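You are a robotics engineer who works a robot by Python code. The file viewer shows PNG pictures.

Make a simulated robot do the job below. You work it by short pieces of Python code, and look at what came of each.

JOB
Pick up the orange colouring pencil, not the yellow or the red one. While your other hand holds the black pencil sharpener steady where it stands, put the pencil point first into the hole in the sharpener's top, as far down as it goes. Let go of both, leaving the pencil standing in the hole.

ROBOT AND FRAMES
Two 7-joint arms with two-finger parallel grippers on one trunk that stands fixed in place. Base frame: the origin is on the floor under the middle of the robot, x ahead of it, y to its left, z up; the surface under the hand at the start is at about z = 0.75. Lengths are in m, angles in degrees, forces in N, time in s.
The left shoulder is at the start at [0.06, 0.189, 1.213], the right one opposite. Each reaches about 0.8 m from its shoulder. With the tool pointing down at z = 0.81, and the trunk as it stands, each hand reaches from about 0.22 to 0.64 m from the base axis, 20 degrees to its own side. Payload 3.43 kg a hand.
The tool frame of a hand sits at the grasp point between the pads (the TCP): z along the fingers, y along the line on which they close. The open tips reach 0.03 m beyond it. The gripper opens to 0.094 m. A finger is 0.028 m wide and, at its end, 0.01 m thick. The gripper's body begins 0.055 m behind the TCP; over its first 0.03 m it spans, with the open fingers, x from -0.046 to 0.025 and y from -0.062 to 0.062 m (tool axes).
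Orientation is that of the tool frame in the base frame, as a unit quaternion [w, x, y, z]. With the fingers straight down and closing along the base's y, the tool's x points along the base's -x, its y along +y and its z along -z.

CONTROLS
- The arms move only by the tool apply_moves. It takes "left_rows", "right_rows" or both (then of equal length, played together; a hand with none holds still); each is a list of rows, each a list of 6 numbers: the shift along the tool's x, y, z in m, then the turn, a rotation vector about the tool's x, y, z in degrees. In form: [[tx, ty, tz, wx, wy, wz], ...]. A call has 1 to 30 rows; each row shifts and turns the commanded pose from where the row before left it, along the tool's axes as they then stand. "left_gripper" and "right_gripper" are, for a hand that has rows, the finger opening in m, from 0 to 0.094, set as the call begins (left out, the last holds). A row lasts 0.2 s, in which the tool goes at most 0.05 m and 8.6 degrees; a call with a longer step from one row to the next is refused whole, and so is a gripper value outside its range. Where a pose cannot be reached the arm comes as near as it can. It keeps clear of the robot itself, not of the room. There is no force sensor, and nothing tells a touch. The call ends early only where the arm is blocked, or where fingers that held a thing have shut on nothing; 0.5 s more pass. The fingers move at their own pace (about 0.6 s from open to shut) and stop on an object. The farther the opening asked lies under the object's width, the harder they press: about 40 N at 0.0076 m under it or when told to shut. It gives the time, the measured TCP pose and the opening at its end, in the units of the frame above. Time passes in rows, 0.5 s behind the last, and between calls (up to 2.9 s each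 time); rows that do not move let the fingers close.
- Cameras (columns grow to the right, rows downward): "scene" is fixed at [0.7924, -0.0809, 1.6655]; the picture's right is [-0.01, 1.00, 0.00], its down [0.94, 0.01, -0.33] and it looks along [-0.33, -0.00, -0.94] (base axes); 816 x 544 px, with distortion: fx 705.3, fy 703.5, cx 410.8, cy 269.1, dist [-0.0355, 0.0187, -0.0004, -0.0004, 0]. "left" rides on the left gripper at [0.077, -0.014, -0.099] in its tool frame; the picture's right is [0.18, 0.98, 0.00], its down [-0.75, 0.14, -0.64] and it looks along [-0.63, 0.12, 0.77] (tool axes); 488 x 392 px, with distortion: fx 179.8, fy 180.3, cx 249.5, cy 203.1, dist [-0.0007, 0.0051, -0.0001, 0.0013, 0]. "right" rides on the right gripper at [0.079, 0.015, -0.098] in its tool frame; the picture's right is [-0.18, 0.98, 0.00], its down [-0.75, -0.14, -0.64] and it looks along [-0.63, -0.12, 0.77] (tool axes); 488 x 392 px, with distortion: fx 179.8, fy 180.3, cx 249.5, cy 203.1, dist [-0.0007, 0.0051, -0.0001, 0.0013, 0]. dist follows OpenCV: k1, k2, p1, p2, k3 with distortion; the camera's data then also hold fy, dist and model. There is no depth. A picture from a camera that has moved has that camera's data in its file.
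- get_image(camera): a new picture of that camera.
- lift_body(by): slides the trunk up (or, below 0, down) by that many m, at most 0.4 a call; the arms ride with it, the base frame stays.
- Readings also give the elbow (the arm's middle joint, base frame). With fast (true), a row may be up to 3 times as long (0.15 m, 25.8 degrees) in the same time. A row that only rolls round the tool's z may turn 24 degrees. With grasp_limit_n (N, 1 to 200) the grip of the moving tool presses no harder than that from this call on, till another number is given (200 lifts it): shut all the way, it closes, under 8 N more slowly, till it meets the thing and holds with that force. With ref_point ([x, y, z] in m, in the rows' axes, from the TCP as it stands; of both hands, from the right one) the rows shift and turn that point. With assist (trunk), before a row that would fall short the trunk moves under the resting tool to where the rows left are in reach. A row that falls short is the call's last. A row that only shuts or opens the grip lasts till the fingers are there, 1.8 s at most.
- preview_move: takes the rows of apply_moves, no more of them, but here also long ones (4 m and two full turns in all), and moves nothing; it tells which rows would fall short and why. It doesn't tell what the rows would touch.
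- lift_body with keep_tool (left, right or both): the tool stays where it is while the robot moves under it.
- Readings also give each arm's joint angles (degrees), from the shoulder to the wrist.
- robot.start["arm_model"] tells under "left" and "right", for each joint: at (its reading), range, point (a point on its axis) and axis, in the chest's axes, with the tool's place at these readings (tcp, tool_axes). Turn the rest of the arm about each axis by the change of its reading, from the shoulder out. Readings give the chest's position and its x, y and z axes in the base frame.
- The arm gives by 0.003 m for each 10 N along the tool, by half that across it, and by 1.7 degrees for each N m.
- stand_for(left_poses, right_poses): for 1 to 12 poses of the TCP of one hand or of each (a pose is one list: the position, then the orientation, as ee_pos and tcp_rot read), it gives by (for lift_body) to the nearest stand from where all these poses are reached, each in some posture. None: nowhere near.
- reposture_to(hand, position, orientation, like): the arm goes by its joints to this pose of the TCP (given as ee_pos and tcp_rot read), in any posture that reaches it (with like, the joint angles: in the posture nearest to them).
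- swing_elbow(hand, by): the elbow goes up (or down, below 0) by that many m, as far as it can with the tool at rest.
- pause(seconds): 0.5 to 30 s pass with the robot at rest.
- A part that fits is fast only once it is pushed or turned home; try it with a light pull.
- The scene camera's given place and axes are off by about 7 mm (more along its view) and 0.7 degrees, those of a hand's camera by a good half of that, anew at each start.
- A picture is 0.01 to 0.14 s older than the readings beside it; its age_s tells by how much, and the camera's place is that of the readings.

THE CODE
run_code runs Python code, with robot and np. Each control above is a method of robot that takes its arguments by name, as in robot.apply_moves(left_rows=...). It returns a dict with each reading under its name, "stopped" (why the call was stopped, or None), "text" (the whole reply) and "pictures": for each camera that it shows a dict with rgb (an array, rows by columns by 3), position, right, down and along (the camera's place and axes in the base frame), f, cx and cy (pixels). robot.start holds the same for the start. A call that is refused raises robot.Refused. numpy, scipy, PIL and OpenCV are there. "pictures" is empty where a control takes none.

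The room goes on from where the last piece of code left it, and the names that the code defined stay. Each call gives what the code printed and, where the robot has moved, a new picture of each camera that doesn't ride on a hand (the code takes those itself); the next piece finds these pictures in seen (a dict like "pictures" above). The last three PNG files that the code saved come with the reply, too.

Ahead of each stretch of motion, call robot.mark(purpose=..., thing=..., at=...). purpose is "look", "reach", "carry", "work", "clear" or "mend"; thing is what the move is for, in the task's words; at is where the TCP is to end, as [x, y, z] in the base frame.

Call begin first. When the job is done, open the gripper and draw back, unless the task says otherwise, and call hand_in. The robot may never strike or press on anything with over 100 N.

Request:
begin()

```text
The code runs in /workdir/runs/start0.
time_s: 0.0
left_ee_pos: [0.5272, 0.1216, 1.0961]
left_tcp_rot: [0.0, 0.0, 1.0, 0.0]
left_gripper_width: 0.0941
left_joint angles: [-8.3, 37.5, 4.7, 83.7, 0.0, 54.0, 8.3]
left_elbow: [0.2875, 0.1527, 1.4327]
right_ee_pos: [0.4659, -0.294, 1.1008]
right_tcp_rot: [-0.001, 0.0, 1.0, 0.0]
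right_gripper_width: 0.0938
right_joint angles: [14.5, 25.0, 12.8, 94.1, 0.0, 48.1, -14.4]
right_elbow: [0.2473, -0.2378, 1.4608]
trunk travel left (down, up): [-0.785, 0.205]
chest position: [0.0025, -0.0, 1.214]
chest axes: [[1.0, -0.0002, -0.0021], [0.0002, 1.0, 0.0005], [0.0021, -0.0005, 1.0]]
at 0 s; pictures: scene
```

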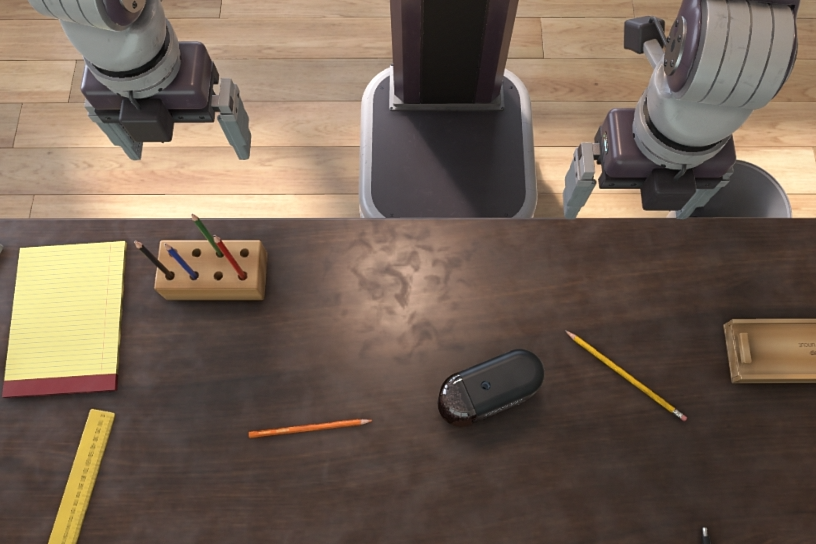

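```python
import cv2, json
from PIL import Image
from scipy.spatial.transform import Rotation as R
print(robot.start.keys())
print(robot.start['text'])
print(json.dumps(robot.start['arm_model'],default=str)[:3500])
pics={}
for c in ['scene','left','right']:
    r=robot.get_image(camera=c)
    p=r['pictures'][c]
    pics[c]=p
    print(c,{k:v for k,v in p.items() if k!='rgb'})
s=pics['scene']['rgb']
Image.fromarray(s[310:470,220:580]).resize((1440,640),Image.LANCZOS).save('s.png')
Image.fromarray(pics['left']['rgb']).resize((976,784),Image.LANCZOS).save('l.png')
Image.fromarray(pics['right']['rgb']).resize((976,784),Image.LANCZOS).save('r.png')
```

```text
dict_keys(['stopped', 'text', 'time_s', 'left_ee_pos', 'left_tcp_rot', 'left_gripper_width', 'left_joint angles', 'left_elbow', 'right_ee_pos', 'right_tcp_rot', 'right_gripper_width', 'right_joint angles', 'right_elbow', 'trunk travel left (down, up)', 'chest position', 'chest axes', 'pictures', 'arm_model'])
time_s: 0.0
left_ee_pos: [0.5272, 0.1216, 1.0961]
left_tcp_rot: [0.0, 0.0, 1.0, 0.0]
left_gripper_width: 0.0941
left_joint angles: [-8.3, 37.5, 4.7, 83.7, 0.0, 54.0, 8.3]
left_elbow: [0.2875, 0.1527, 1.4327]
right_ee_pos: [0.4659, -0.294, 1.1008]
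right_tcp_rot: [-0.001, 0.0, 1.0, 0.0]
right_gripper_width: 0.0938
right_joint angles: [14.5, 25.0, 12.8, 94.1, 0.0, 48.1, -14.4]
right_elbow: [0.2473, -0.2378, 1.4608]
trunk travel left (down, up): [-0.785, 0.205]
chest position: [0.0025, -0.0, 1.214]
chest axes: [[1.0, -0.0002, -0.0021], [0.0002, 1.0, 0.0005], [0.0021, -0.0005, 1.0]]
{"left": {"at": [-8.26, 37.53, 4.67, 83.71, -0.01, 54.02, 8.26], "range": [[-129.0, 129.0], [-18.0, 155.0], [-26.0, 95.0], [2.0, 147.0], [-164.0, 164.0], [-115.0, 55.0], [-172.0, 172.0]], "point": [[0.0577, 0.1894, -0.0996], [0.0575, 0.1894, 0.0004], [0.1529, 0.1756, 0.1265], [0.2837, 0.1566, 0.2211], [0.3733, 0.1436, 0.1987], [0.5209, 0.1222, 0.0911], [0.5211, 0.1222, 0.0211]], "axis": [[-0.0021, 0.0005, 1.0], [0.1437, 0.9896, -0.0002], [0.1437, 0.9896, -0.0002], [0.1437, 0.9896, -0.0002], [-0.8027, 0.1166, 0.5848], [0.1438, 0.9896, 0.0], [-0.0032, 0.0005, 1.0]], "slides": [false, false, false, false, false, false, false], "tcp": [0.5216, 0.1221, -0.1139], "tool_axes": [[-1.0, 0.0002, -0.0032], [0.0002, 1.0, -0.0005], [0.0032, -0.0005, -1.0]]}, "right": {"at": [14.47, 25.0, 12.76, 94.12, 0.0, 48.06, -14.44], "range": [[-129.0, 129.0], [-18.0, 155.0], [-26.0, 95.0], [2.0, 147.0], [-164.0, 164.0], [-115.0, 55.0], [-172.0, 172.0]], "point": [[0.0577, -0.1883, -0.0994], [0.0575, -0.1882, 0.0006], [0.1222, -0.2049, 0.1447], [0.2426, -0.236, 0.2492], [0.3275, -0.2579, 0.2174], [0.4604, -0.2922, 0.0949], [0.4606, -0.2922, 0.0249]], "axis": [[0.0021, -0.0005, -1.0], [0.2498, 0.9683, 0.0], [0.2498, 0.9683, 0.0], [0.2498, 0.9683, 0.0], [0.7223, -0.1863, -0.666], [0.2498, 0.9683, 0.0], [0.0031, -0.0008, -1.0]], "slides": [false, false, false, false, false, false, false], "tcp": [0.461, -0.2923, -0.1101], "tool_axes": [[-1.0, 0.0004, -0.0031], [0.0004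, 1.0, -0.0008], [0.0031, -0.0008, -1.0]]}}
scene {'position': array([ 0.7924, -0.0809,  1.6655]), 'right': array([-0.0071,  1.    ,  0.    ]), 'down': array([ 0.9434,  0.0067, -0.3317]), 'along': array([-0.3317, -0.0024, -0.9434]), 'f': 705.3, 'cx': 410.8, 'cy': 269.1, 'fy': 703.5, 'dist': array([-0.0355,  0.0187, -0.0004, -0.0004,  0.    ]), 'model': 'radial', 'age_s': 0.021}
left {'position': array([0.4481, 0.107 , 1.1958]), 'right': array([-1.837e-01,  9.830e-01,  5.000e-04]), 'down': array([0.7537, 0.1405, 0.6421]), 'along': array([ 0.6311,  0.1183, -0.7666]), 'f': 179.8, 'cx': 249.5, 'cy': 203.1, 'fy': 180.3, 'dist': array([-0.0007,  0.0051, -0.0001,  0.0013,  0.    ]), 'model': 'radial', 'age_s': 0.049}
right {'position': array([ 0.3873, -0.2794,  1.1986]), 'right': array([0.1854, 0.9827, 0.0012]), 'down': array([ 0.7537, -0.1429,  0.6416]), 'along': array([ 0.6307, -0.118 , -0.7671]), 'f': 179.8, 'cx': 249.5, 'cy': 203.1, 'fy': 180.3, 'dist': array([-0.0007,  0.0051, -0.0001,  0.0013,  0.    ]), 'model': 'radial', 'age_s': 0.029}
at 0 s; pictures: s.png, l.png, r.png
```

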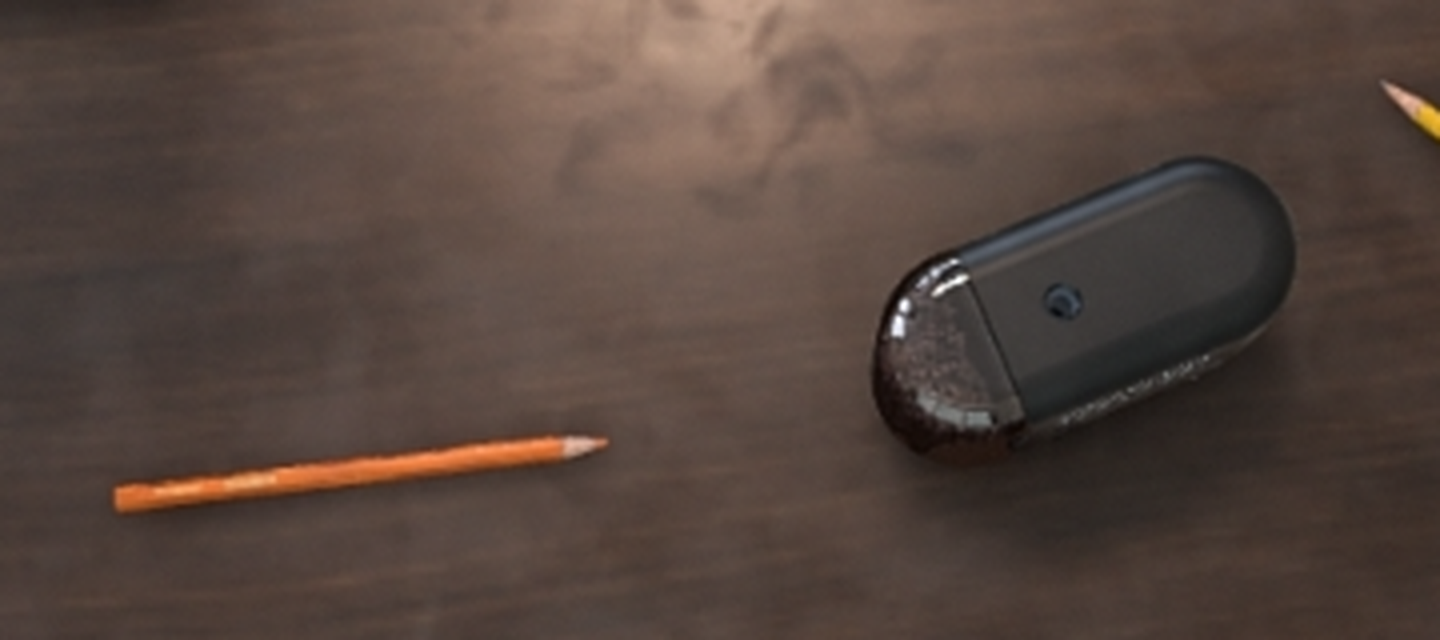

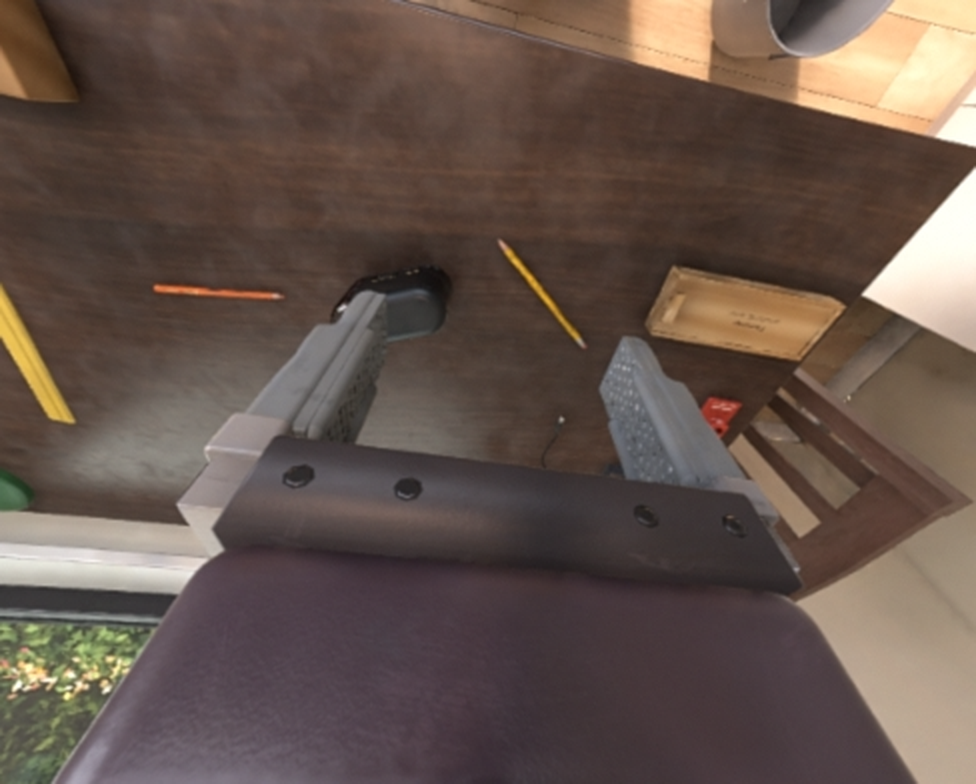

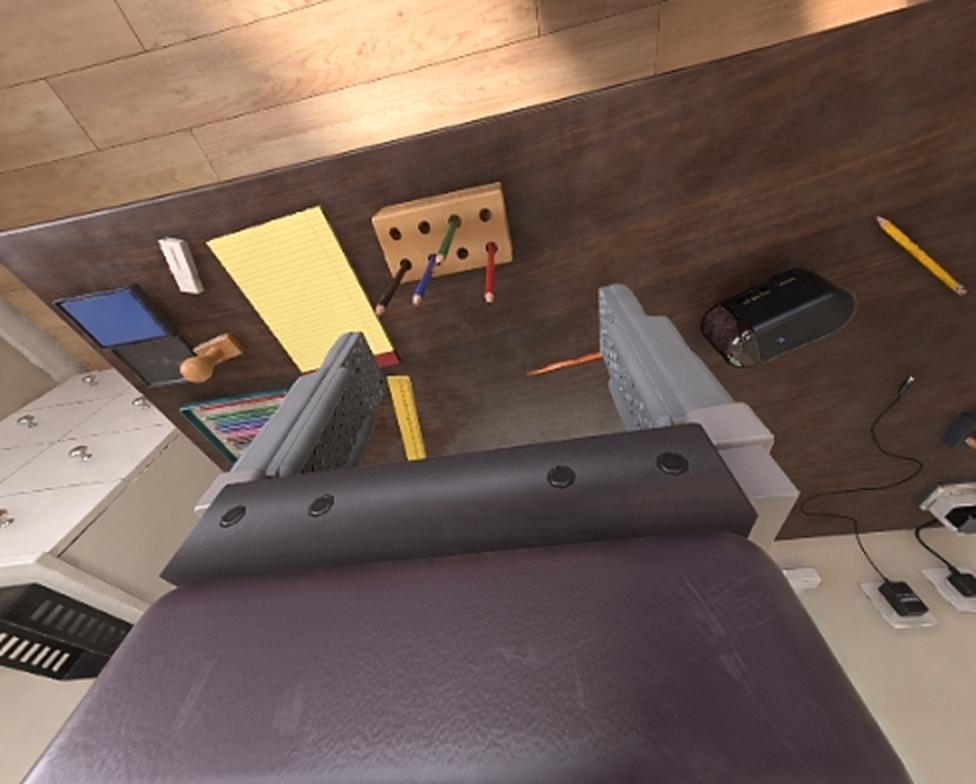

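```python
def Kd(p):
    return np.array([[p['f'],0,p['cx']],[0,p['fy'],p['cy']],[0,0,1.]]), np.array(p['dist'],float)
def Rc(p):
    M=np.stack([p['right'],p['down'],p['along']],1)
    u,s,vt=np.linalg.svd(M); return u@vt
def ray(p,uv):
    K,d=Kd(p)
    n=cv2.undistortPoints(np.array([[uv]],float),K,d)[0,0]
    v=Rc(p)@np.array([n[0],n[1],1]); return np.array(p['position']),v/np.linalg.norm(v)
def onz(p,uv,z):
    o,v=ray(p,uv); return o+v*(z-o[2])/v[2]
def proj(p,X):
    K,d=Kd(p)
    Xc=(np.atleast_2d(X)-p['position'])@Rc(p)
    return cv2.projectPoints(Xc,np.zeros(3),np.zeros(3),K,d)[0].reshape(-1,2)
def tri(obs):
    A=np.zeros((3,3));b=np.zeros(3);rs=[]
    for p,uv in obs:
        o,v=ray(p,uv);M=np.eye(3)-np.outer(v,v);A+=M;b+=M@o;rs.append((M,o))
    X=np.linalg.solve(A,b)
    return X,[np.linalg.norm(M@(X-o)) for M,o in rs]
def crop(p,x0,y0,x1,y1,s,name=None,gamma=1.0):
    im=p['rgb'][y0:y1,x0:x1]
    im=(255*(im/255.)**gamma).astype(np.uint8)
    im=cv2.resize(im,None,fx=s,fy=s,interpolation=cv2.INTER_CUBIC)
    for x in range((x0//10+1)*10,x1,10):
        X=int((x-x0+.5)*s); cv2.line(im,(X,0),(X,8),(0,255,0),1)
        if s>=5 or x%20==0: cv2.putText(im,str(x),(X-12,20),0,0.38,(0,255,0),1)
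    for y in range((y0//10+1)*10,y1,10):
        Y=int((y-y0+.5)*s); cv2.line(im,(0,Y),(8,Y),(0,255,0),1); cv2.putText(im,str(y),(10,Y+4),0,0.38,(0,255,0),1)
    if name: Image.fromarray(im).save(name)
    return im
np.set_printoptions(precision=4,suppress=True)
S0,L0,R0=pics['scene'],pics['left'],pics['right']
crop(S0,425,335,595,435,8,'s.png',0.6)
crop(L0,65,110,305,185,6,'l.png',0.7)
crop(R0,340,100,488,200,8,'r.png',0.6)
print(onz(S0,(248.5,434.5),.754),onz(S0,(371.7,420),.754))
print(tri([(S0,(248.5,434.5)),(L0,(76.5,144))]),tri([(S0,(371.7,420)),(L0,(141.5,148))]))
print(tri([(S0,(248.5,434.5)),(R0,(263.5,186.5))]))
print(tri([(S0,(485.3,385)),(R0,(390,170))]))
```

```text
[ 0.6966 -0.2876  0.754 ] [ 0.6769 -0.1316  0.754 ]
(array([ 0.6983, -0.2852,  0.7585]), [np.float64(0.00182488189822384), np.float64(0.0018248818982239071)]) (array([ 0.6789, -0.1294,  0.7584]), [np.float64(0.0024054649287559753), np.float64(0.002405464928755945)])
(array([ 0.6971, -0.2914,  0.7523]), [np.float64(0.0034312170249720447), np.float64(0.003431217024972275)])
(array([0.648 , 0.0024, 0.8341]), [np.float64(0.004672110979111008), np.float64(0.004672110979110922)])
at 0 s; pictures: s.png, l.png, r.png
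```

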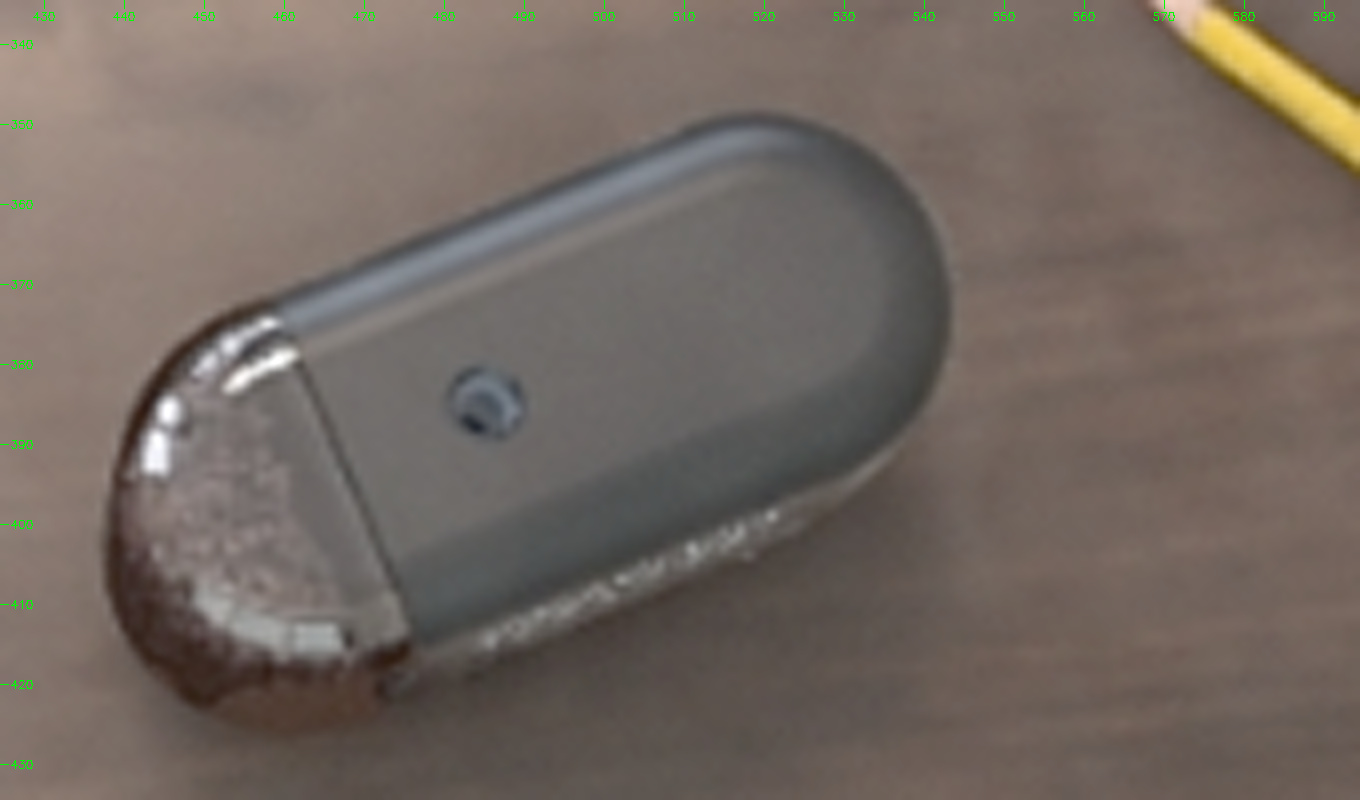

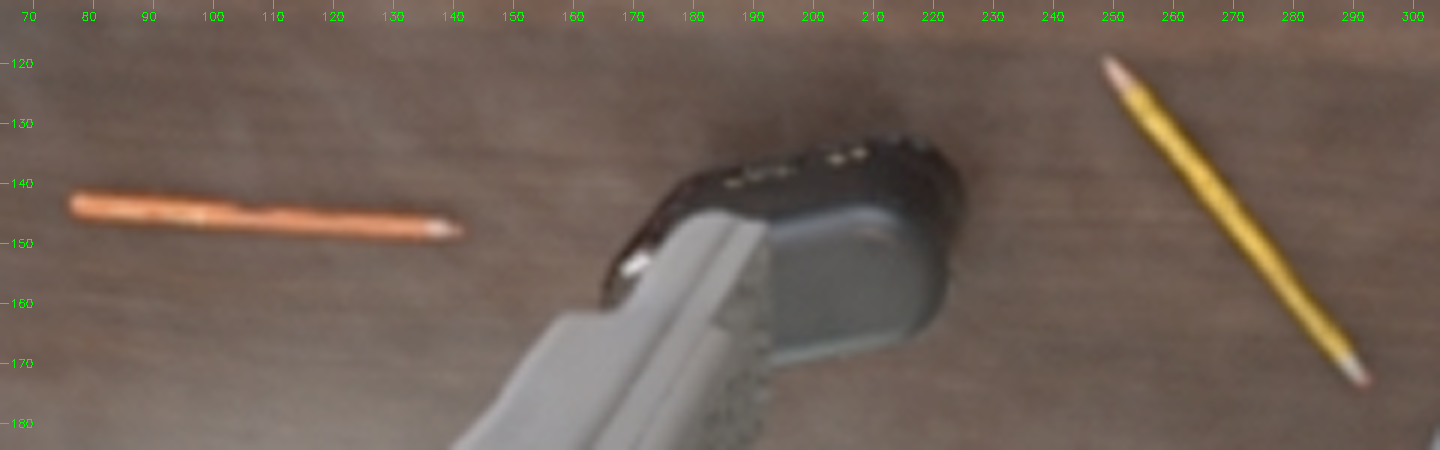

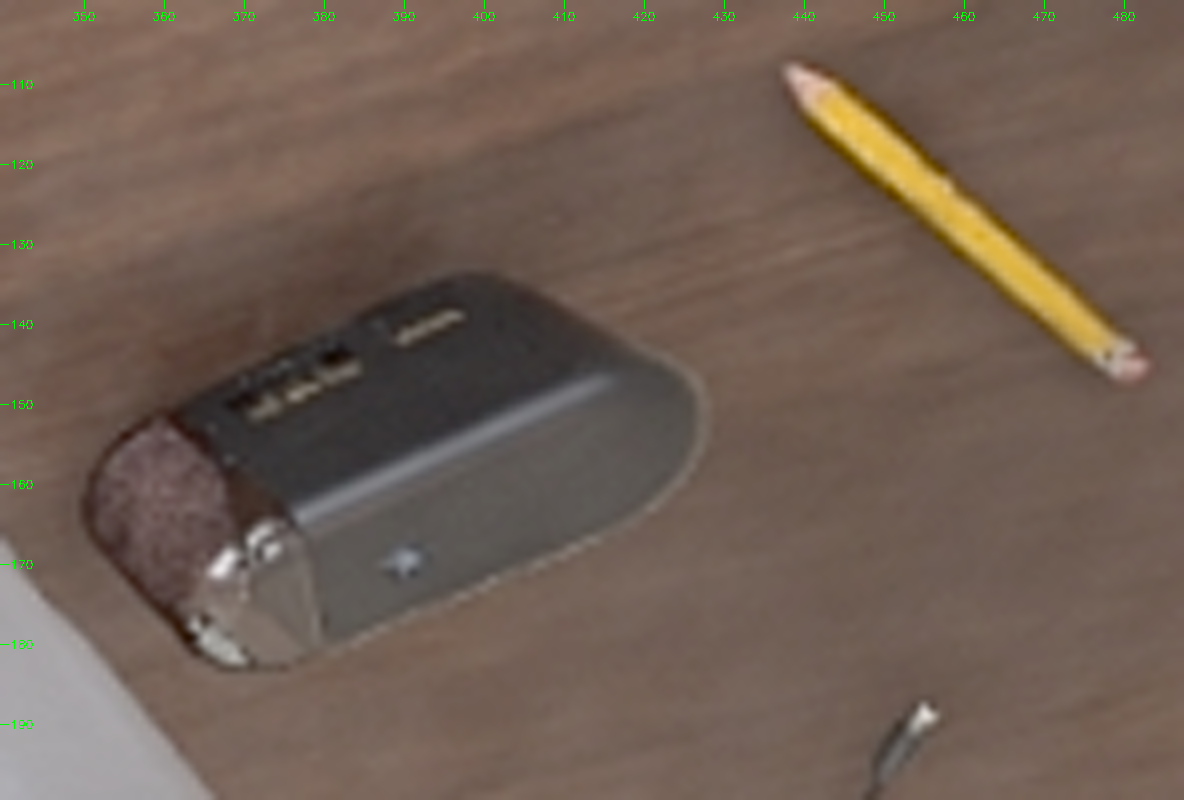

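```python
a=crop(R0,280,130,380,230,8,None,1.0); b=crop(R0,110,150,210,250,8,None,1.0)
Image.fromarray(np.hstack([a,b])).save('r.png')
a=crop(S0,190,70,270,170,8); b=crop(S0,545,130,625,230,8)
Image.fromarray(np.hstack([a,b])).save('s.png')
def quat(M):
    q=R.from_matrix(M).as_quat(); return [q[3],q[0],q[1],q[2]]
def mat(q): return R.from_quat([q[1],q[2],q[3],q[0]]).as_matrix()
def unit(v): v=np.array(v,float); return v/np.linalg.norm(v)
tail=np.array([0.697,-0.288,0.754]);tip=np.array([0.677,-0.132,0.754])
d=unit(tip-tail)
def graspR(d,a):
    a=np.radians(a); z=np.array([0,0,-1.])*np.cos(a)+d*np.sin(a); x=d*np.cos(a)+np.array([0,0,1.])*np.sin(a)
    return np.stack([x,np.cross(z,x),z],1)
def yawpitchR(yaw,dip,flip=False):
    y,a=np.radians(yaw),np.radians(dip); h=np.array([np.cos(y),np.sin(y),0])
    z=h*np.cos(a)-np.array([0,0,1.])*np.sin(a); x=-h*np.sin(a)-np.array([0,0,1.])*np.cos(a)
    if flip: x=-x
    return np.stack([x,np.cross(z,x),z],1)
for a in [0,15,25,35]:
    Rg=graspR(d,a); g=tip-d*0.105
    P=g-Rg[:,2]*0.025
    print(a,robot.stand_for(right_poses=[list(P)+quat(Rg)])['text'])
```

```text
0 by: None
15 by: None
25 by: None
35 by: None
at 0 s; pictures: scene, r.png, s.png
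```

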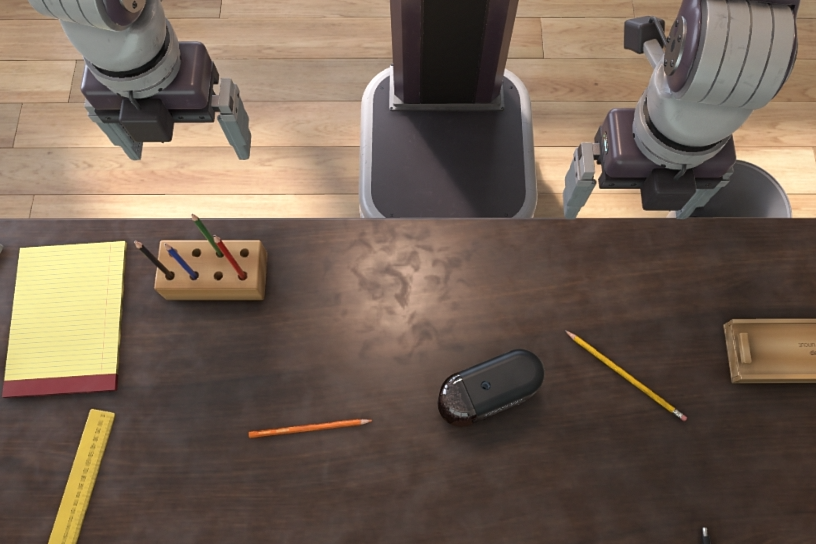

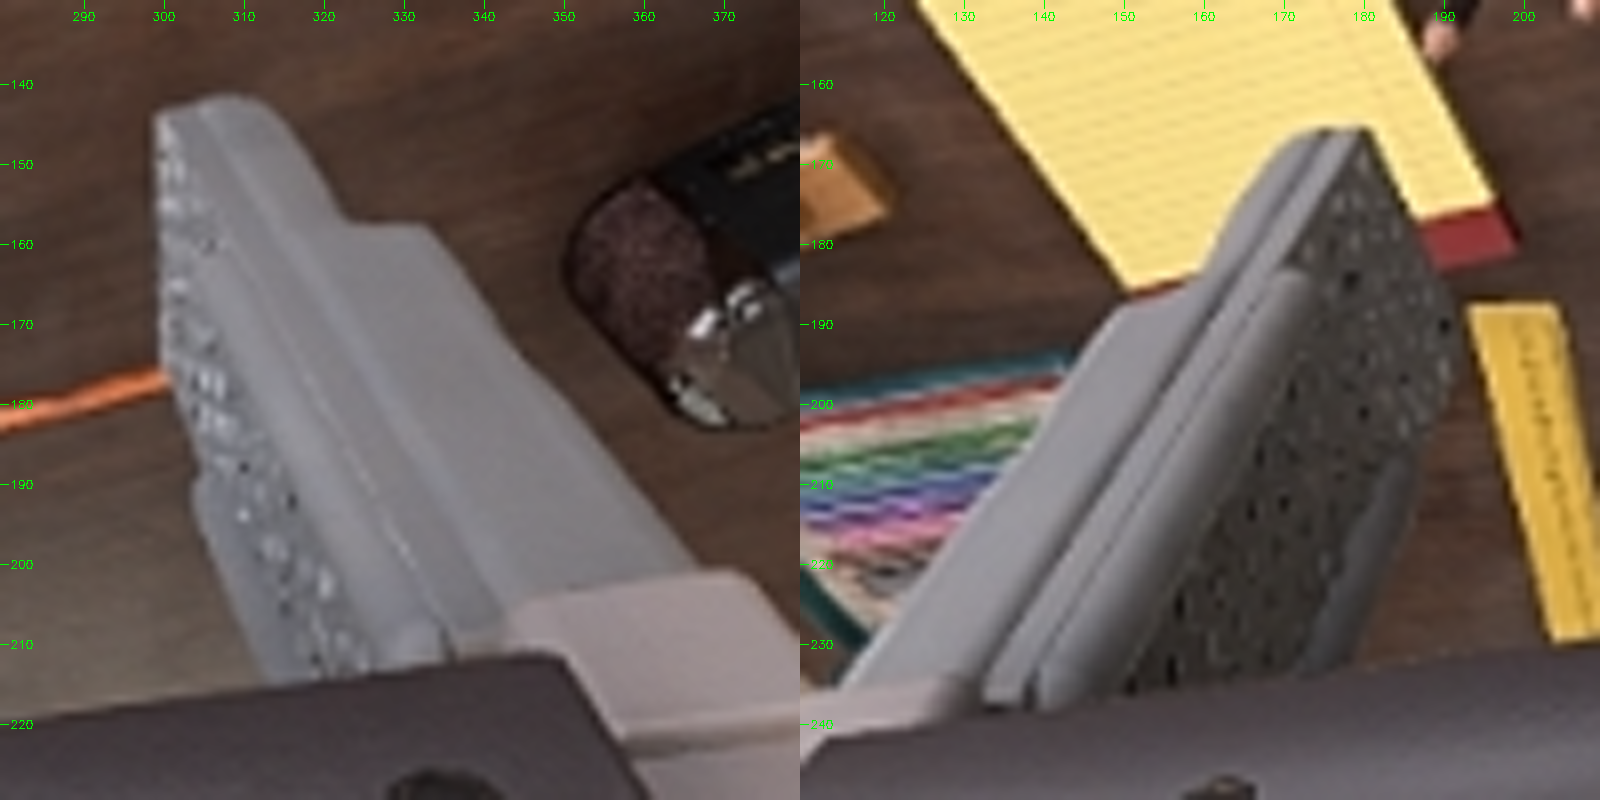

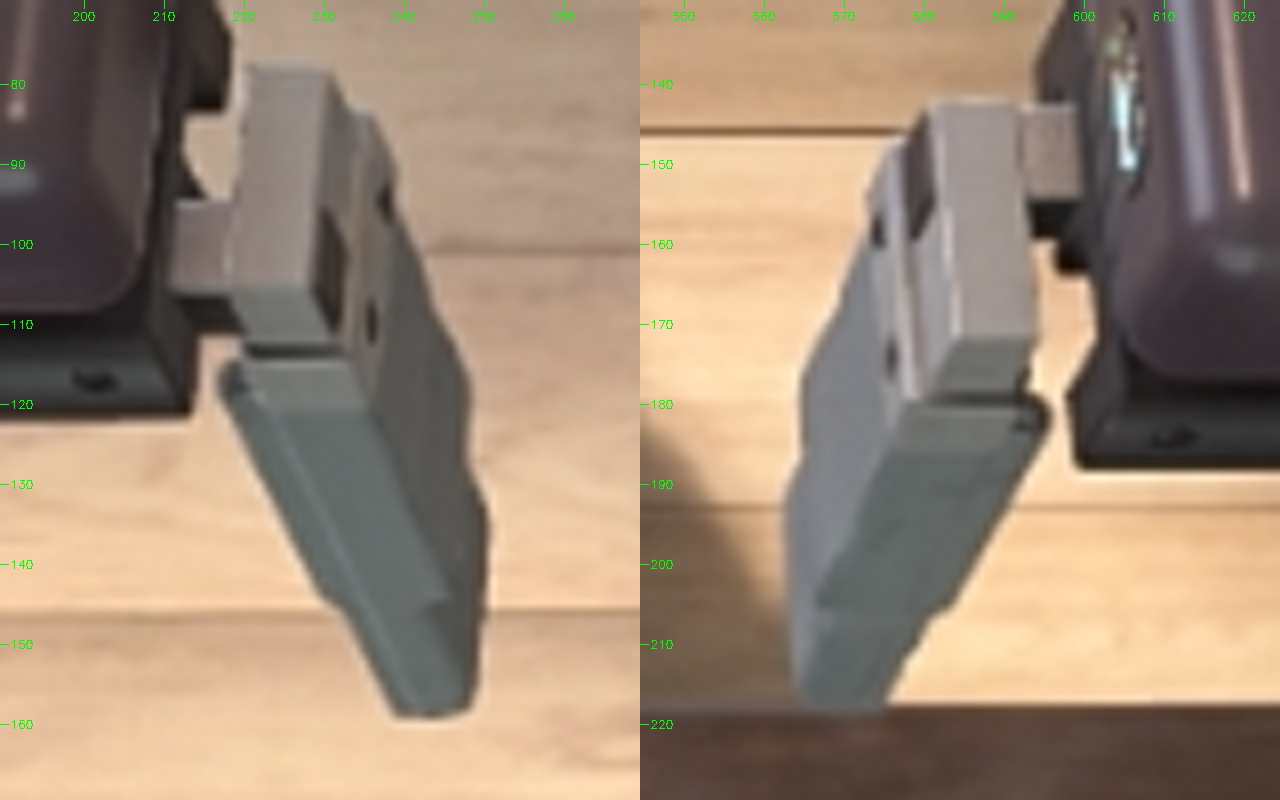

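```python
from scipy.optimize import least_squares
AM=robot.start['arm_model']
CH0=np.array(robot.start['chest position']);CA=np.array(robot.start['chest axes']).T
def fk(h,q,dz=0,full=False):
    m=AM[h];Rr=np.eye(3);t=np.zeros(3);pts=[]
    for i in range(7):
        p=np.array(m['point'][i]);ax=unit(m['axis'][i])
        pts.append(Rr@p+t)
        Ri=R.from_rotvec(ax*np.radians(q[i]-m['at'][i])).as_matrix()
        t=t+Rr@(p-Ri@p);Rr=Rr@Ri
    P=Rr@np.array(m['tcp'])+t;M=Rr@np.array(m['tool_axes']).T
    c=CH0+[0,0,dz]
    if full: return [c+CA@x for x in pts+[P]]
    return c+CA@P,CA@M
def ik(h,P,M,dz,q0):
    lo,hi=np.array(AM[h]['range']).T
    def f(q):
        p,m=fk(h,q,dz)
        return np.r_[(p-P)*1000,R.from_matrix(M.T@m).as_rotvec()*300,(q-q0)*0.003]
    s=least_squares(f,np.clip(q0,lo+1.01,hi-1.01),bounds=(lo+1,hi-1))
    return s.x,np.linalg.norm(s.fun[:3]),np.degrees(np.linalg.norm(s.fun[3:6])/300)
print(fk('right',AM['right']['at']),fk('left',AM['left']['at'])[0])
best=0
for q3 in range(-26,30):
    for q4 in range(2,30):
        pts=fk('right',[0,90,q3,q4,0,0,0],0,True);L=np.linalg.norm(pts[5]-pts[1])
        if L>best:best=L;bq=(q3,q4)
print(best,bq)
def graspR2(d,a,b):
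    return R.from_rotvec(-d*np.radians(b)).as_matrix()@graspR(d,a)
for a in [0,10,20]:
  for b in [8,10,12,15,20,25,30]:
    Rg=graspR2(d,a,b); g=tip-d*0.095
    P=g-Rg[:,2]*0.028
    print(a,b,Rg[:,2],robot.stand_for(right_poses=[list(P)+quat(Rg)])['text'])
```

```text
(array([ 0.4632, -0.2923,  1.1028]), array([[-1.    ,  0.0006,  0.001 ],
       [ 0.0006,  1.    , -0.0003],
       [-0.001 , -0.0003, -1.    ]])) [0.5239 0.1221 1.0991]
0.5940354177735834 (-13, 20)
0 8 [ 0.138   0.0177 -0.9903] by: None
0 10 [ 0.1722  0.0221 -0.9848] by: None
0 12 [ 0.2062  0.0264 -0.9781] by: None
0 15 [ 0.2567  0.0329 -0.9659] by: None
0 20 [ 0.3392  0.0435 -0.9397] by: -0.2
0 25 [ 0.4192  0.0537 -0.9063] by: -0.2
0 30 [ 0.4959  0.0636 -0.866 ] by: -0.2
10 8 [ 0.1139  0.1897 -0.9752] by: None
10 10 [ 0.1475  0.194  -0.9698] by: None
10 12 [ 0.181   0.1983 -0.9633] by: None
10 15 [ 0.2307  0.2047 -0.9513] by: None
10 20 [ 0.312   0.2151 -0.9254] by: None
10 25 [ 0.3907  0.2252 -0.8925] by: -0.2
10 30 [ 0.4663  0.2349 -0.8529] by: -0.2
20 8 [ 0.0862  0.3559 -0.9305] by: None
20 10 [ 0.1184  0.36   -0.9254] by: None
20 12 [ 0.1503  0.3641 -0.9192] by: None
20 15 [ 0.1977  0.3702 -0.9077] by: None
20 20 [ 0.2753  0.3801 -0.883 ] by: None
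20 25 [ 0.3504  0.3897 -0.8517] by: -0.3
20 30 [ 0.4225  0.399  -0.8138] by: -0.2
at 0 s; pictures: scene
```

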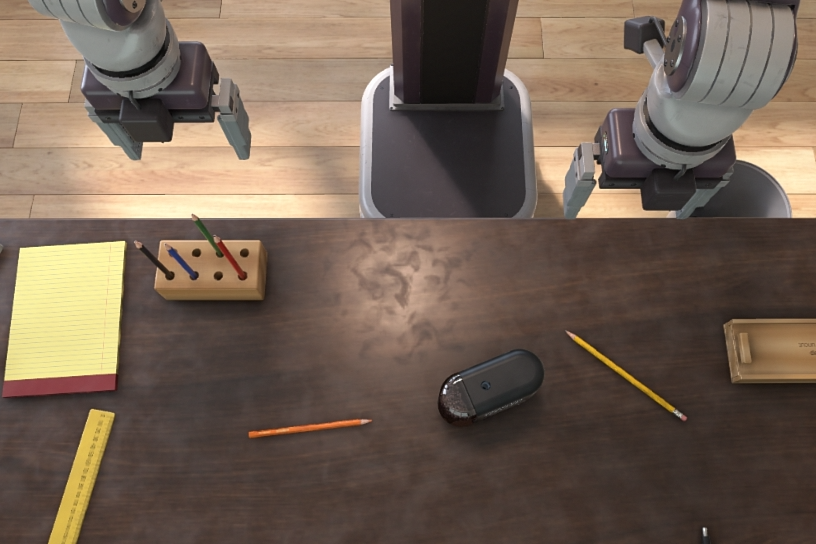

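```python
def toolcam(p,P,M):
    q=dict(p); q['position']=M.T@(p['position']-P)
    for k in ['right','down','along']: q[k]=M.T@p[k]
    return q
st=robot.start
Rt=toolcam(R0,np.array(st['right_ee_pos']),mat(st['right_tcp_rot']))
Lt=toolcam(L0,np.array(st['left_ee_pos']),mat(st['left_tcp_rot']))
print(Rt['position'],Lt['position'])
def rect_y(pt,y,name=None):
    xs=np.arange(-0.035,0.035,0.0001);zs=np.arange(0.045,-0.035,-0.0001)
    X,Z=np.meshgrid(xs,zs);uv=proj(pt,np.stack([X.ravel(),np.full(X.size,y),Z.ravel()],1)).astype(np.float32)
    im=cv2.remap(pt['rgb'],uv[:,0].reshape(X.shape),uv[:,1].reshape(X.shape),cv2.INTER_CUBIC)
    for x in [-0.014,0,0.014]: cv2.line(im,(int((x+.035)*1e4),0),(int((x+.035)*1e4),800),(0,255,0),1)
    for z in [0.03,0]: cv2.line(im,(0,int((.045-z)*1e4)),(700,int((.045-z)*1e4)),(0,255,0),1)
    return im
Image.fromarray(np.hstack([rect_y(Rt,0.047),rect_y(Rt,-0.047)])).save('r.png')
Image.fromarray(np.hstack([rect_y(Lt,0.047),rect_y(Lt,-0.047)])).save('l.png')
for n,a,b in [('red',(216,236),(244.5,151)),('green',(193,214),(220,132)),('blue',(167,244),(208,152)),('black',(135,240),(189,158)),('redbase',(242.5,275),(245.5,124))]:
    print(n,tri([(S0,a),(R0,b)]))
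crop(S0,240,405,380,450,10,'s.png')
```

```text
[ 0.0788  0.0146 -0.0976] [ 0.0791 -0.0146 -0.0997]
red (array([ 0.4986, -0.3045,  0.9358]), [np.float64(0.0037121769542091607), np.float64(0.0037121769542092023)])
green (array([ 0.4674, -0.3359,  0.9264]), [np.float64(0.0029996230673899403), np.float64(0.0029996230673899195)])
blue (array([ 0.499 , -0.3671,  0.9132]), [np.float64(0.0036914546280762445), np.float64(0.0036914546280762653)])
black (array([ 0.4988, -0.3986,  0.9251]), [np.float64(0.0024471947628282175), np.float64(0.002447194762828243)])
redbase (array([ 0.4986, -0.3053,  0.7999]), [np.float64(0.0036754265400555817), np.float64(0.003675426540055537)])
at 0 s; pictures: r.png, l.png, s.png
```

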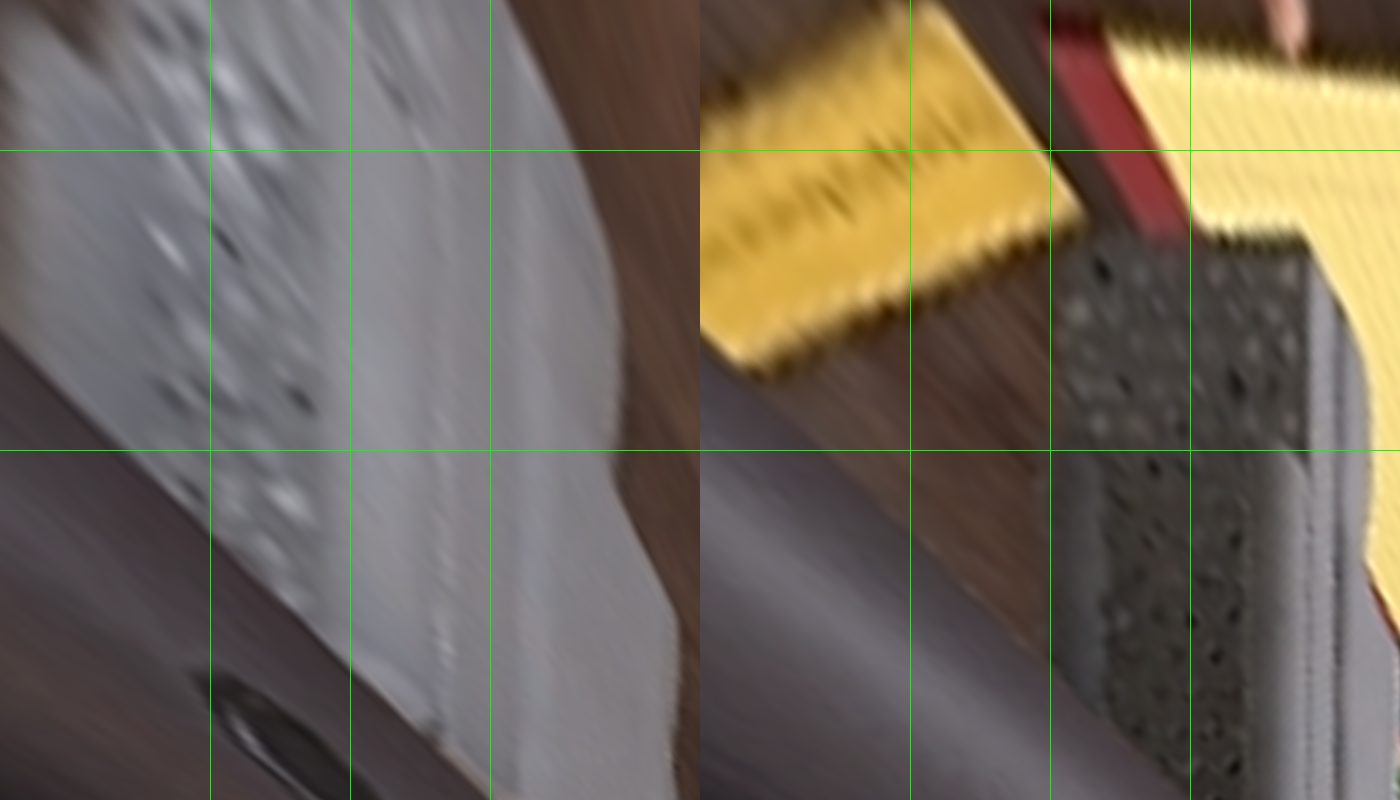

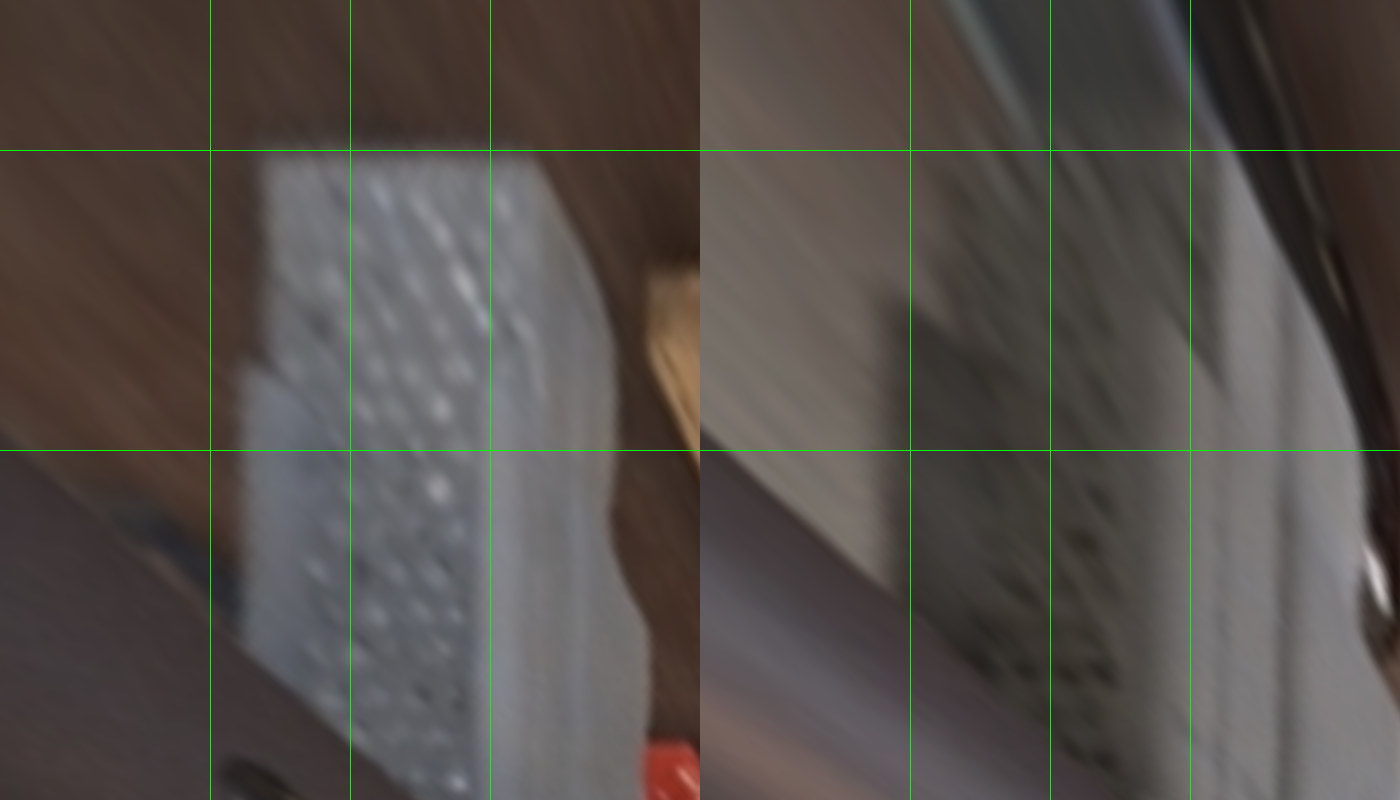

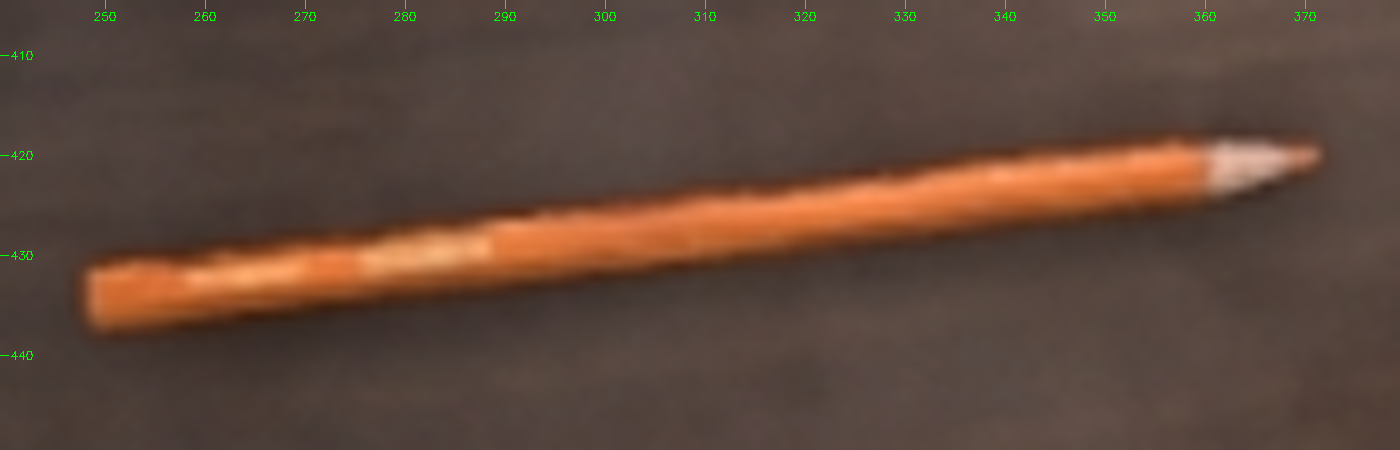

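```python
OBS=[np.array(x) for x in [(0.4986,-0.3045,0.936),(0.4674,-0.336,0.927),(0.499,-0.367,0.914),(0.499,-0.399,0.926)]]
OP=np.array([[o[0],o[1],z] for o in OBS for z in np.linspace(0.8,o[2],15)])
def segd(P,a,b):
    t=np.clip((P-a)@(b-a)/((b-a)@(b-a)),0,1);return np.linalg.norm(P-a-np.outer(t,b-a),axis=1).min()
def clear(q,dz):
    pts=fk('right',q,dz,True);P,M=fk('right',q,dz)
    T=(OP-P)@M
    box=np.linalg.norm(np.maximum(np.maximum(np.array([-.05,-.065,-.13])-T,T-np.array([.03,.065,-.05])),0),axis=1).min()
    return np.array([segd(OP,pts[3],pts[5]),segd(OP,pts[5],pts[7]),box])
def dphi(phi): return np.array([np.sin(np.radians(phi)),np.cos(np.radians(phi)),0])
CORN=np.array([-0.0135,0,0.03])
q0=np.array(AM['right']['at'])
print('start poses')
for a in [20,25,30]:
 for phi in [40,50,60,70]:
  M=graspR(dphi(phi),a)
  F=np.array([0.708,-0.258,0.7515])
  P=F-M@(CORN+[0,0.04,0])
  for dz in [-0.08,-0.12,-0.16]:
    q,e,er=ik('right',P,M,dz,q0)
    if e<1: print(a,phi,dz,q.round(0),round(e,1),clear(q,dz).round(3))
print('end poses')
for a in [20,25,30]:
 for phi in [30,40,50]:
  M=graspR(dphi(phi),a)
  P=np.array([0.679,-0.148,0.7515])-0.105*dphi(phi)-M@CORN
  for dz in [-0.08,-0.12,-0.16]:
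    q,e,er=ik('right',P,M,dz,q0)
    if e<1: print(a,phi,dz,q.round(0),round(e,1),clear(q,dz).round(3))
```

```text
start poses
20 50 -0.12 [  8.  92.  -7.  32.  19.  51. 121.] 0.0 [0.097 0.142 0.101]
20 50 -0.16 [  8.  83.  -5.  39.  19.  51. 121.] 0.0 [0.097 0.142 0.101]
20 60 -0.08 [  7. 105. -12.  20.  15.  52. 135.] 0.6 [0.096 0.144 0.115]
20 60 -0.12 [  7.  90.  -6.  35.  17.  46. 133.] 0.0 [0.105 0.145 0.116]
20 60 -0.16 [  7.  82.  -4.  41.  17.  46. 133.] 0.0 [0.104 0.145 0.116]
20 70 -0.08 [  6. 105. -12.  20.  11.  50. 149.] 0.5 [0.103 0.151 0.123]
20 70 -0.12 [  6.  89.  -5.  35.  12.  43. 147.] 0.0 [0.112 0.151 0.124]
20 70 -0.16 [  6.  82.  -4.  41.  12.  44. 147.] 0.0 [0.112 0.151 0.124]
25 40 -0.12 [ 11.  90.  -6.  35.  28.  51. 103.] 0.0 [0.082 0.128 0.074]
25 40 -0.16 [ 11.  82.  -4.  41.  28.  51. 103.] 0.0 [0.082 0.128 0.074]
25 50 -0.08 [ 10.  95.  -6.  34.  28.  44. 112.] 0.0 [0.089 0.124 0.09 ]
25 50 -0.12 [ 10.  86.  -3.  42.  28.  43. 111.] 0.0 [0.091 0.124 0.09 ]
25 50 -0.16 [ 10.  79.  -2.  47.  28.  44. 112.] 0.0 [0.089 0.124 0.09 ]
25 60 -0.08 [  8.  92.  -5.  38.  26.  37. 123.] 0.0 [0.097 0.125 0.104]
25 60 -0.12 [  8.  83.  -2.  45.  26.  36. 123.] 0.0 [0.098 0.125 0.104]
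25 60 -0.16 [  8.  77.  -1.  50.  25.  38. 124.] 0.0 [0.096 0.125 0.104]
25 70 -0.08 [  6.  91.  -4.  40.  21.  32. 138.] 0.0 [0.106 0.131 0.112]
25 70 -0.12 [  6.  83.  -2.  47.  21.  32. 138.] 0.0 [0.107 0.131 0.112]
25 70 -0.16 [  6.  76.  -1.  51.  20.  33. 139.] 0.0 [0.105 0.131 0.112]
30 40 -0.08 [13. 98. -7. 31. 36. 49. 95.] 0.0 [0.071 0.114 0.064]
30 40 -0.12 [13. 87. -4. 41. 37. 47. 94.] 0.0 [0.074 0.114 0.064]
30 40 -0.16 [13. 80. -2. 46. 37. 48. 94.] 0.0 [0.073 0.114 0.064]
30 50 -0.08 [ 11.  91.  -3.  41.  39.  38. 100.] 0.0 [0.079 0.106 0.079]
30 50 -0.12 [ 11.  83.  -1.  48.  39.  38. 100.] 0.0 [0.079 0.106 0.079]
30 50 -0.16 [ 11.  76.  -0.  52.  38.  39. 101.] 0.0 [0.078 0.106 0.079]
30 60 -0.08 [  9.  88.  -2.  46.  40.  30. 109.] 0.0 [0.086 0.105 0.093]
30 60 -0.12 [  9.  80.  -0.  52.  39.  30. 109.] 0.0 [0.085 0.105 0.093]
30 60 -0.16 [  9.  74.   0.  56.  38.  31. 111.] 0.0 [0.084 0.105 0.093]
30 70 -0.08 [  7.  87.  -2.  49.  36.  23. 122.] 0.0 [0.095 0.111 0.101]
30 70 -0.12 [  7.  79.  -1.  55.  35.  24. 123.] 0.0 [0.095 0.111 0.101]
30 70 -0.16 [  7.  73.   0.  58.  33.  25. 126.] 0.0 [0.093 0.111 0.101]
end poses
20 30 -0.08 [12. 84.  0. 48. 27. 45. 89.] 0.0 [0.089 0.101 0.034]
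20 30 -0.12 [12. 77.  1. 53. 27. 46. 90.] 0.0 [0.088 0.101 0.034]
20 30 -0.16 [12. 71.  2. 56. 26. 47. 91.] 0.0 [0.086 0.101 0.034]
20 40 -0.08 [10. 76.  4. 59. 32. 34. 94.] 0.0 [0.082 0.082 0.042]
20 40 -0.12 [10. 70.  5. 64. 31. 35. 95.] 0.0 [0.081 0.082 0.042]
20 40 -0.16 [10. 64.  5. 67. 29. 37. 97.] 0.0 [0.08  0.082 0.042]
20 50 -0.08 [ 8. 72.  6. 68. 38. 25. 98.] 0.0 [0.078 0.076 0.045]
20 50 -0.12 [  8.  65.   7.  72.  35.  26. 101.] 0.0 [0.078 0.076 0.045]
20 50 -0.16 [  8.  59.   7.  75.  32.  29. 105.] 0.0 [0.078 0.076 0.045]
25 30 -0.08 [14. 84.  1. 50. 35. 44. 81.] 0.0 [0.078 0.09  0.024]
25 30 -0.12 [14. 76.  2. 55. 35. 45. 82.] 0.0 [0.078 0.09  0.024]
25 30 -0.16 [14. 70.  3. 58. 34. 47. 83.] 0.0 [0.076 0.09  0.024]
25 40 -0.08 [12. 75.  6. 62. 44. 33. 81.] 0.0 [0.066 0.066 0.03 ]
25 40 -0.12 [12. 69.  6. 66. 42. 34. 83.] 0.0 [0.065 0.066 0.03 ]
25 40 -0.16 [12. 63.  6. 69. 40. 36. 86.] 0.0 [0.065 0.066 0.03 ]
25 50 -0.08 [10. 70.  9. 71. 55. 23. 80.] 0.0 [0.058 0.057 0.033]
25 50 -0.12 [10. 64.  9. 75. 51. 25. 84.] 0.0 [0.058 0.057 0.033]
25 50 -0.16 [10. 58.  8. 78. 47. 26. 89.] 0.0 [0.058 0.057 0.033]
30 30 -0.08 [15. 84.  2. 50. 43. 45. 73.] 0.0 [0.069 0.082 0.016]
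30 30 -0.12 [15. 76.  3. 56. 43. 46. 74.] 0.0 [0.069 0.082 0.016]
30 30 -0.16 [15. 70.  3. 59. 41. 47. 76.] 0.0 [0.067 0.082 0.016]
30 40 -0.08 [14. 75.  7. 63. 55. 33. 69.] 0.0 [0.051 0.051 0.02 ]
30 40 -0.12 [14. 68.  8. 68. 53. 34. 72.] 0.0 [0.05  0.051 0.02 ]
30 40 -0.16 [14. 62.  8. 71. 50. 36. 75.] 0.0 [0.05  0.051 0.02 ]
30 50 -0.08 [12. 68. 13. 71. 71. 25. 63.] 0.0 [0.038 0.037 0.023]
30 50 -0.12 [12. 62. 12. 76. 67. 25. 67.] 0.0 [0.038 0.037 0.023]
30 50 -0.16 [12. 56. 11. 80. 62. 26. 73.] 0.0 [0.038 0.037 0.023]
at 0 s; pictures: none, as the robot has not moved
```

```python
state=dict(robot.start)
def pose(h): return np.array(state[h+'_ee_pos']),mat(state[h+'_tcp_rot'])
CMD={h:pose(h) for h in ['left','right']}
def ease(n,r=0.25):
    t=(np.arange(n)+.5)/n; v=np.minimum(1,np.minimum(t,1-t)/r); s=np.cumsum(v); return s/s[-1]
def swingtwist(M0,M1,s,twsign=None):
    z0,z1=M0[:,2],M1[:,2];ax=np.cross(z0,z1);n=np.linalg.norm(ax)
    rv=ax/n*np.arctan2(n,z0@z1) if n>1e-9 else np.zeros(3)
    tw=R.from_matrix((R.from_rotvec(rv).as_matrix()@M0).T@M1).as_rotvec()[2]
    if twsign and np.sign(tw)!=twsign: tw+=twsign*2*np.pi
    return R.from_rotvec(rv*s).as_matrix()@M0@R.from_rotvec([0,0,tw*s]).as_matrix()
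def line(A,B,n,r=0.25):
    return [(A[0]+(B[0]-A[0])*s,swingtwist(A[1],B[1],s)) for s in ease(n,r)]
def torows(A,path):
    rows=[];P,M=A
    for p,m in path:
        rows.append([float(x) for x in np.r_[M.T@(p-P),np.degrees(R.from_matrix(M.T@m).as_rotvec())]]);P,M=p,m
    return rows
def mx(rows):
    r=np.array(rows);return np.linalg.norm(r[:,:3],axis=1).max().round(4),np.linalg.norm(r[:,3:],axis=1).max().round(2)
def go(left=None,right=None,**kw):
    global state
    a={}
    for h,p in (('left',left),('right',right)):
        if p: a[h+'_rows']=torows(CMD[h],p)
    r=robot.apply_moves(**a,**kw);state=r
    print(r['text'])
    for h,p in (('left',left),('right',right)):
        if p:
            CMD[h]=p[-1];P,M=pose(h)
            print(h,'err mm',((P-p[-1][0])*1000).round(1),'deg',np.degrees(R.from_matrix(M@p[-1][1].T).as_rotvec()).round(2))
    return r
SH={'left':[(L0,)+pose('left')+(state['left_gripper_width'],)],'right':[(R0,)+pose('right')+(state['right_gripper_width'],)]}
def snap(h,name=None,n=4):
    ps=[robot.get_image(camera=h)['pictures'][h] for i in range(n)]
    p=dict(ps[-1]);p['rgb']=np.mean([x['rgb'] for x in ps],0).round().astype(np.uint8)
    if h!='scene': SH[h].append((p,)+pose(h)+(state[h+'_gripper_width'],))
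    if name: crop(p,0,0,p['rgb'].shape[1],p['rgb'].shape[0] if h=='scene' else 300,2 if h=='scene' else 3,name,0.85)
    return p
M1=graspR(dphi(52),20)
F=tip-d*0.115+np.array([0.012,0.0015,0]);F[2]=0.7515
P1=F-M1@(CORN+[0,0.047,0]);print(P1,ik('right',P1,M1,-0.12,q0))
pathA=line(CMD['right'],(P1+[-0.005,0,0.23],M1),22,0.2)
rows=torows(CMD['right'],pathA);print(mx(rows))
print(robot.preview_move(right_rows=rows)['text'])
q=q0
for p,m in pathA[::3]:
    q,e,er=ik('right',p,m,0,q);print(q.round(0),round(e,1),clear(q,0))
```

```text
[ 0.6766 -0.206   0.7843] (array([  6.1922,  84.7076,  -3.0949,  42.0159,  20.2456,  43.5661,
       122.6195]), np.float64(0.0008429256107636726), np.float64(0.00012250662610939134))
(np.float64(0.0136), np.float64(8.13))
every row is in reach
[ 15.  26.  13.  93.   0.  48. -14.] 0.0 [0.3707 0.1676 0.2142]
[13. 29. 12. 90.  2. 47. -0.] 0.0 [0.3615 0.1575 0.2057]
[12. 35. 11. 85.  6. 46. 23.] 0.0 [0.3461 0.1472 0.1868]
[10. 41. 10. 79.  9. 45. 46.] 0.0 [0.3321 0.1479 0.1656]
[ 9. 48.  8. 72. 13. 45. 70.] 0.0 [0.3199 0.1593 0.1454]
[ 8. 55.  5. 64. 16. 46. 94.] 0.0 [0.3097 0.1795 0.1404]
[  7.  63.   2.  55.  18.  47. 116.] 0.0 [0.3026 0.204  0.1613]
[  6.  67.   0.  52.  19.  48. 125.] 0.0 [0.3005 0.2139 0.1713]
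at 0 s; pictures: scene
```

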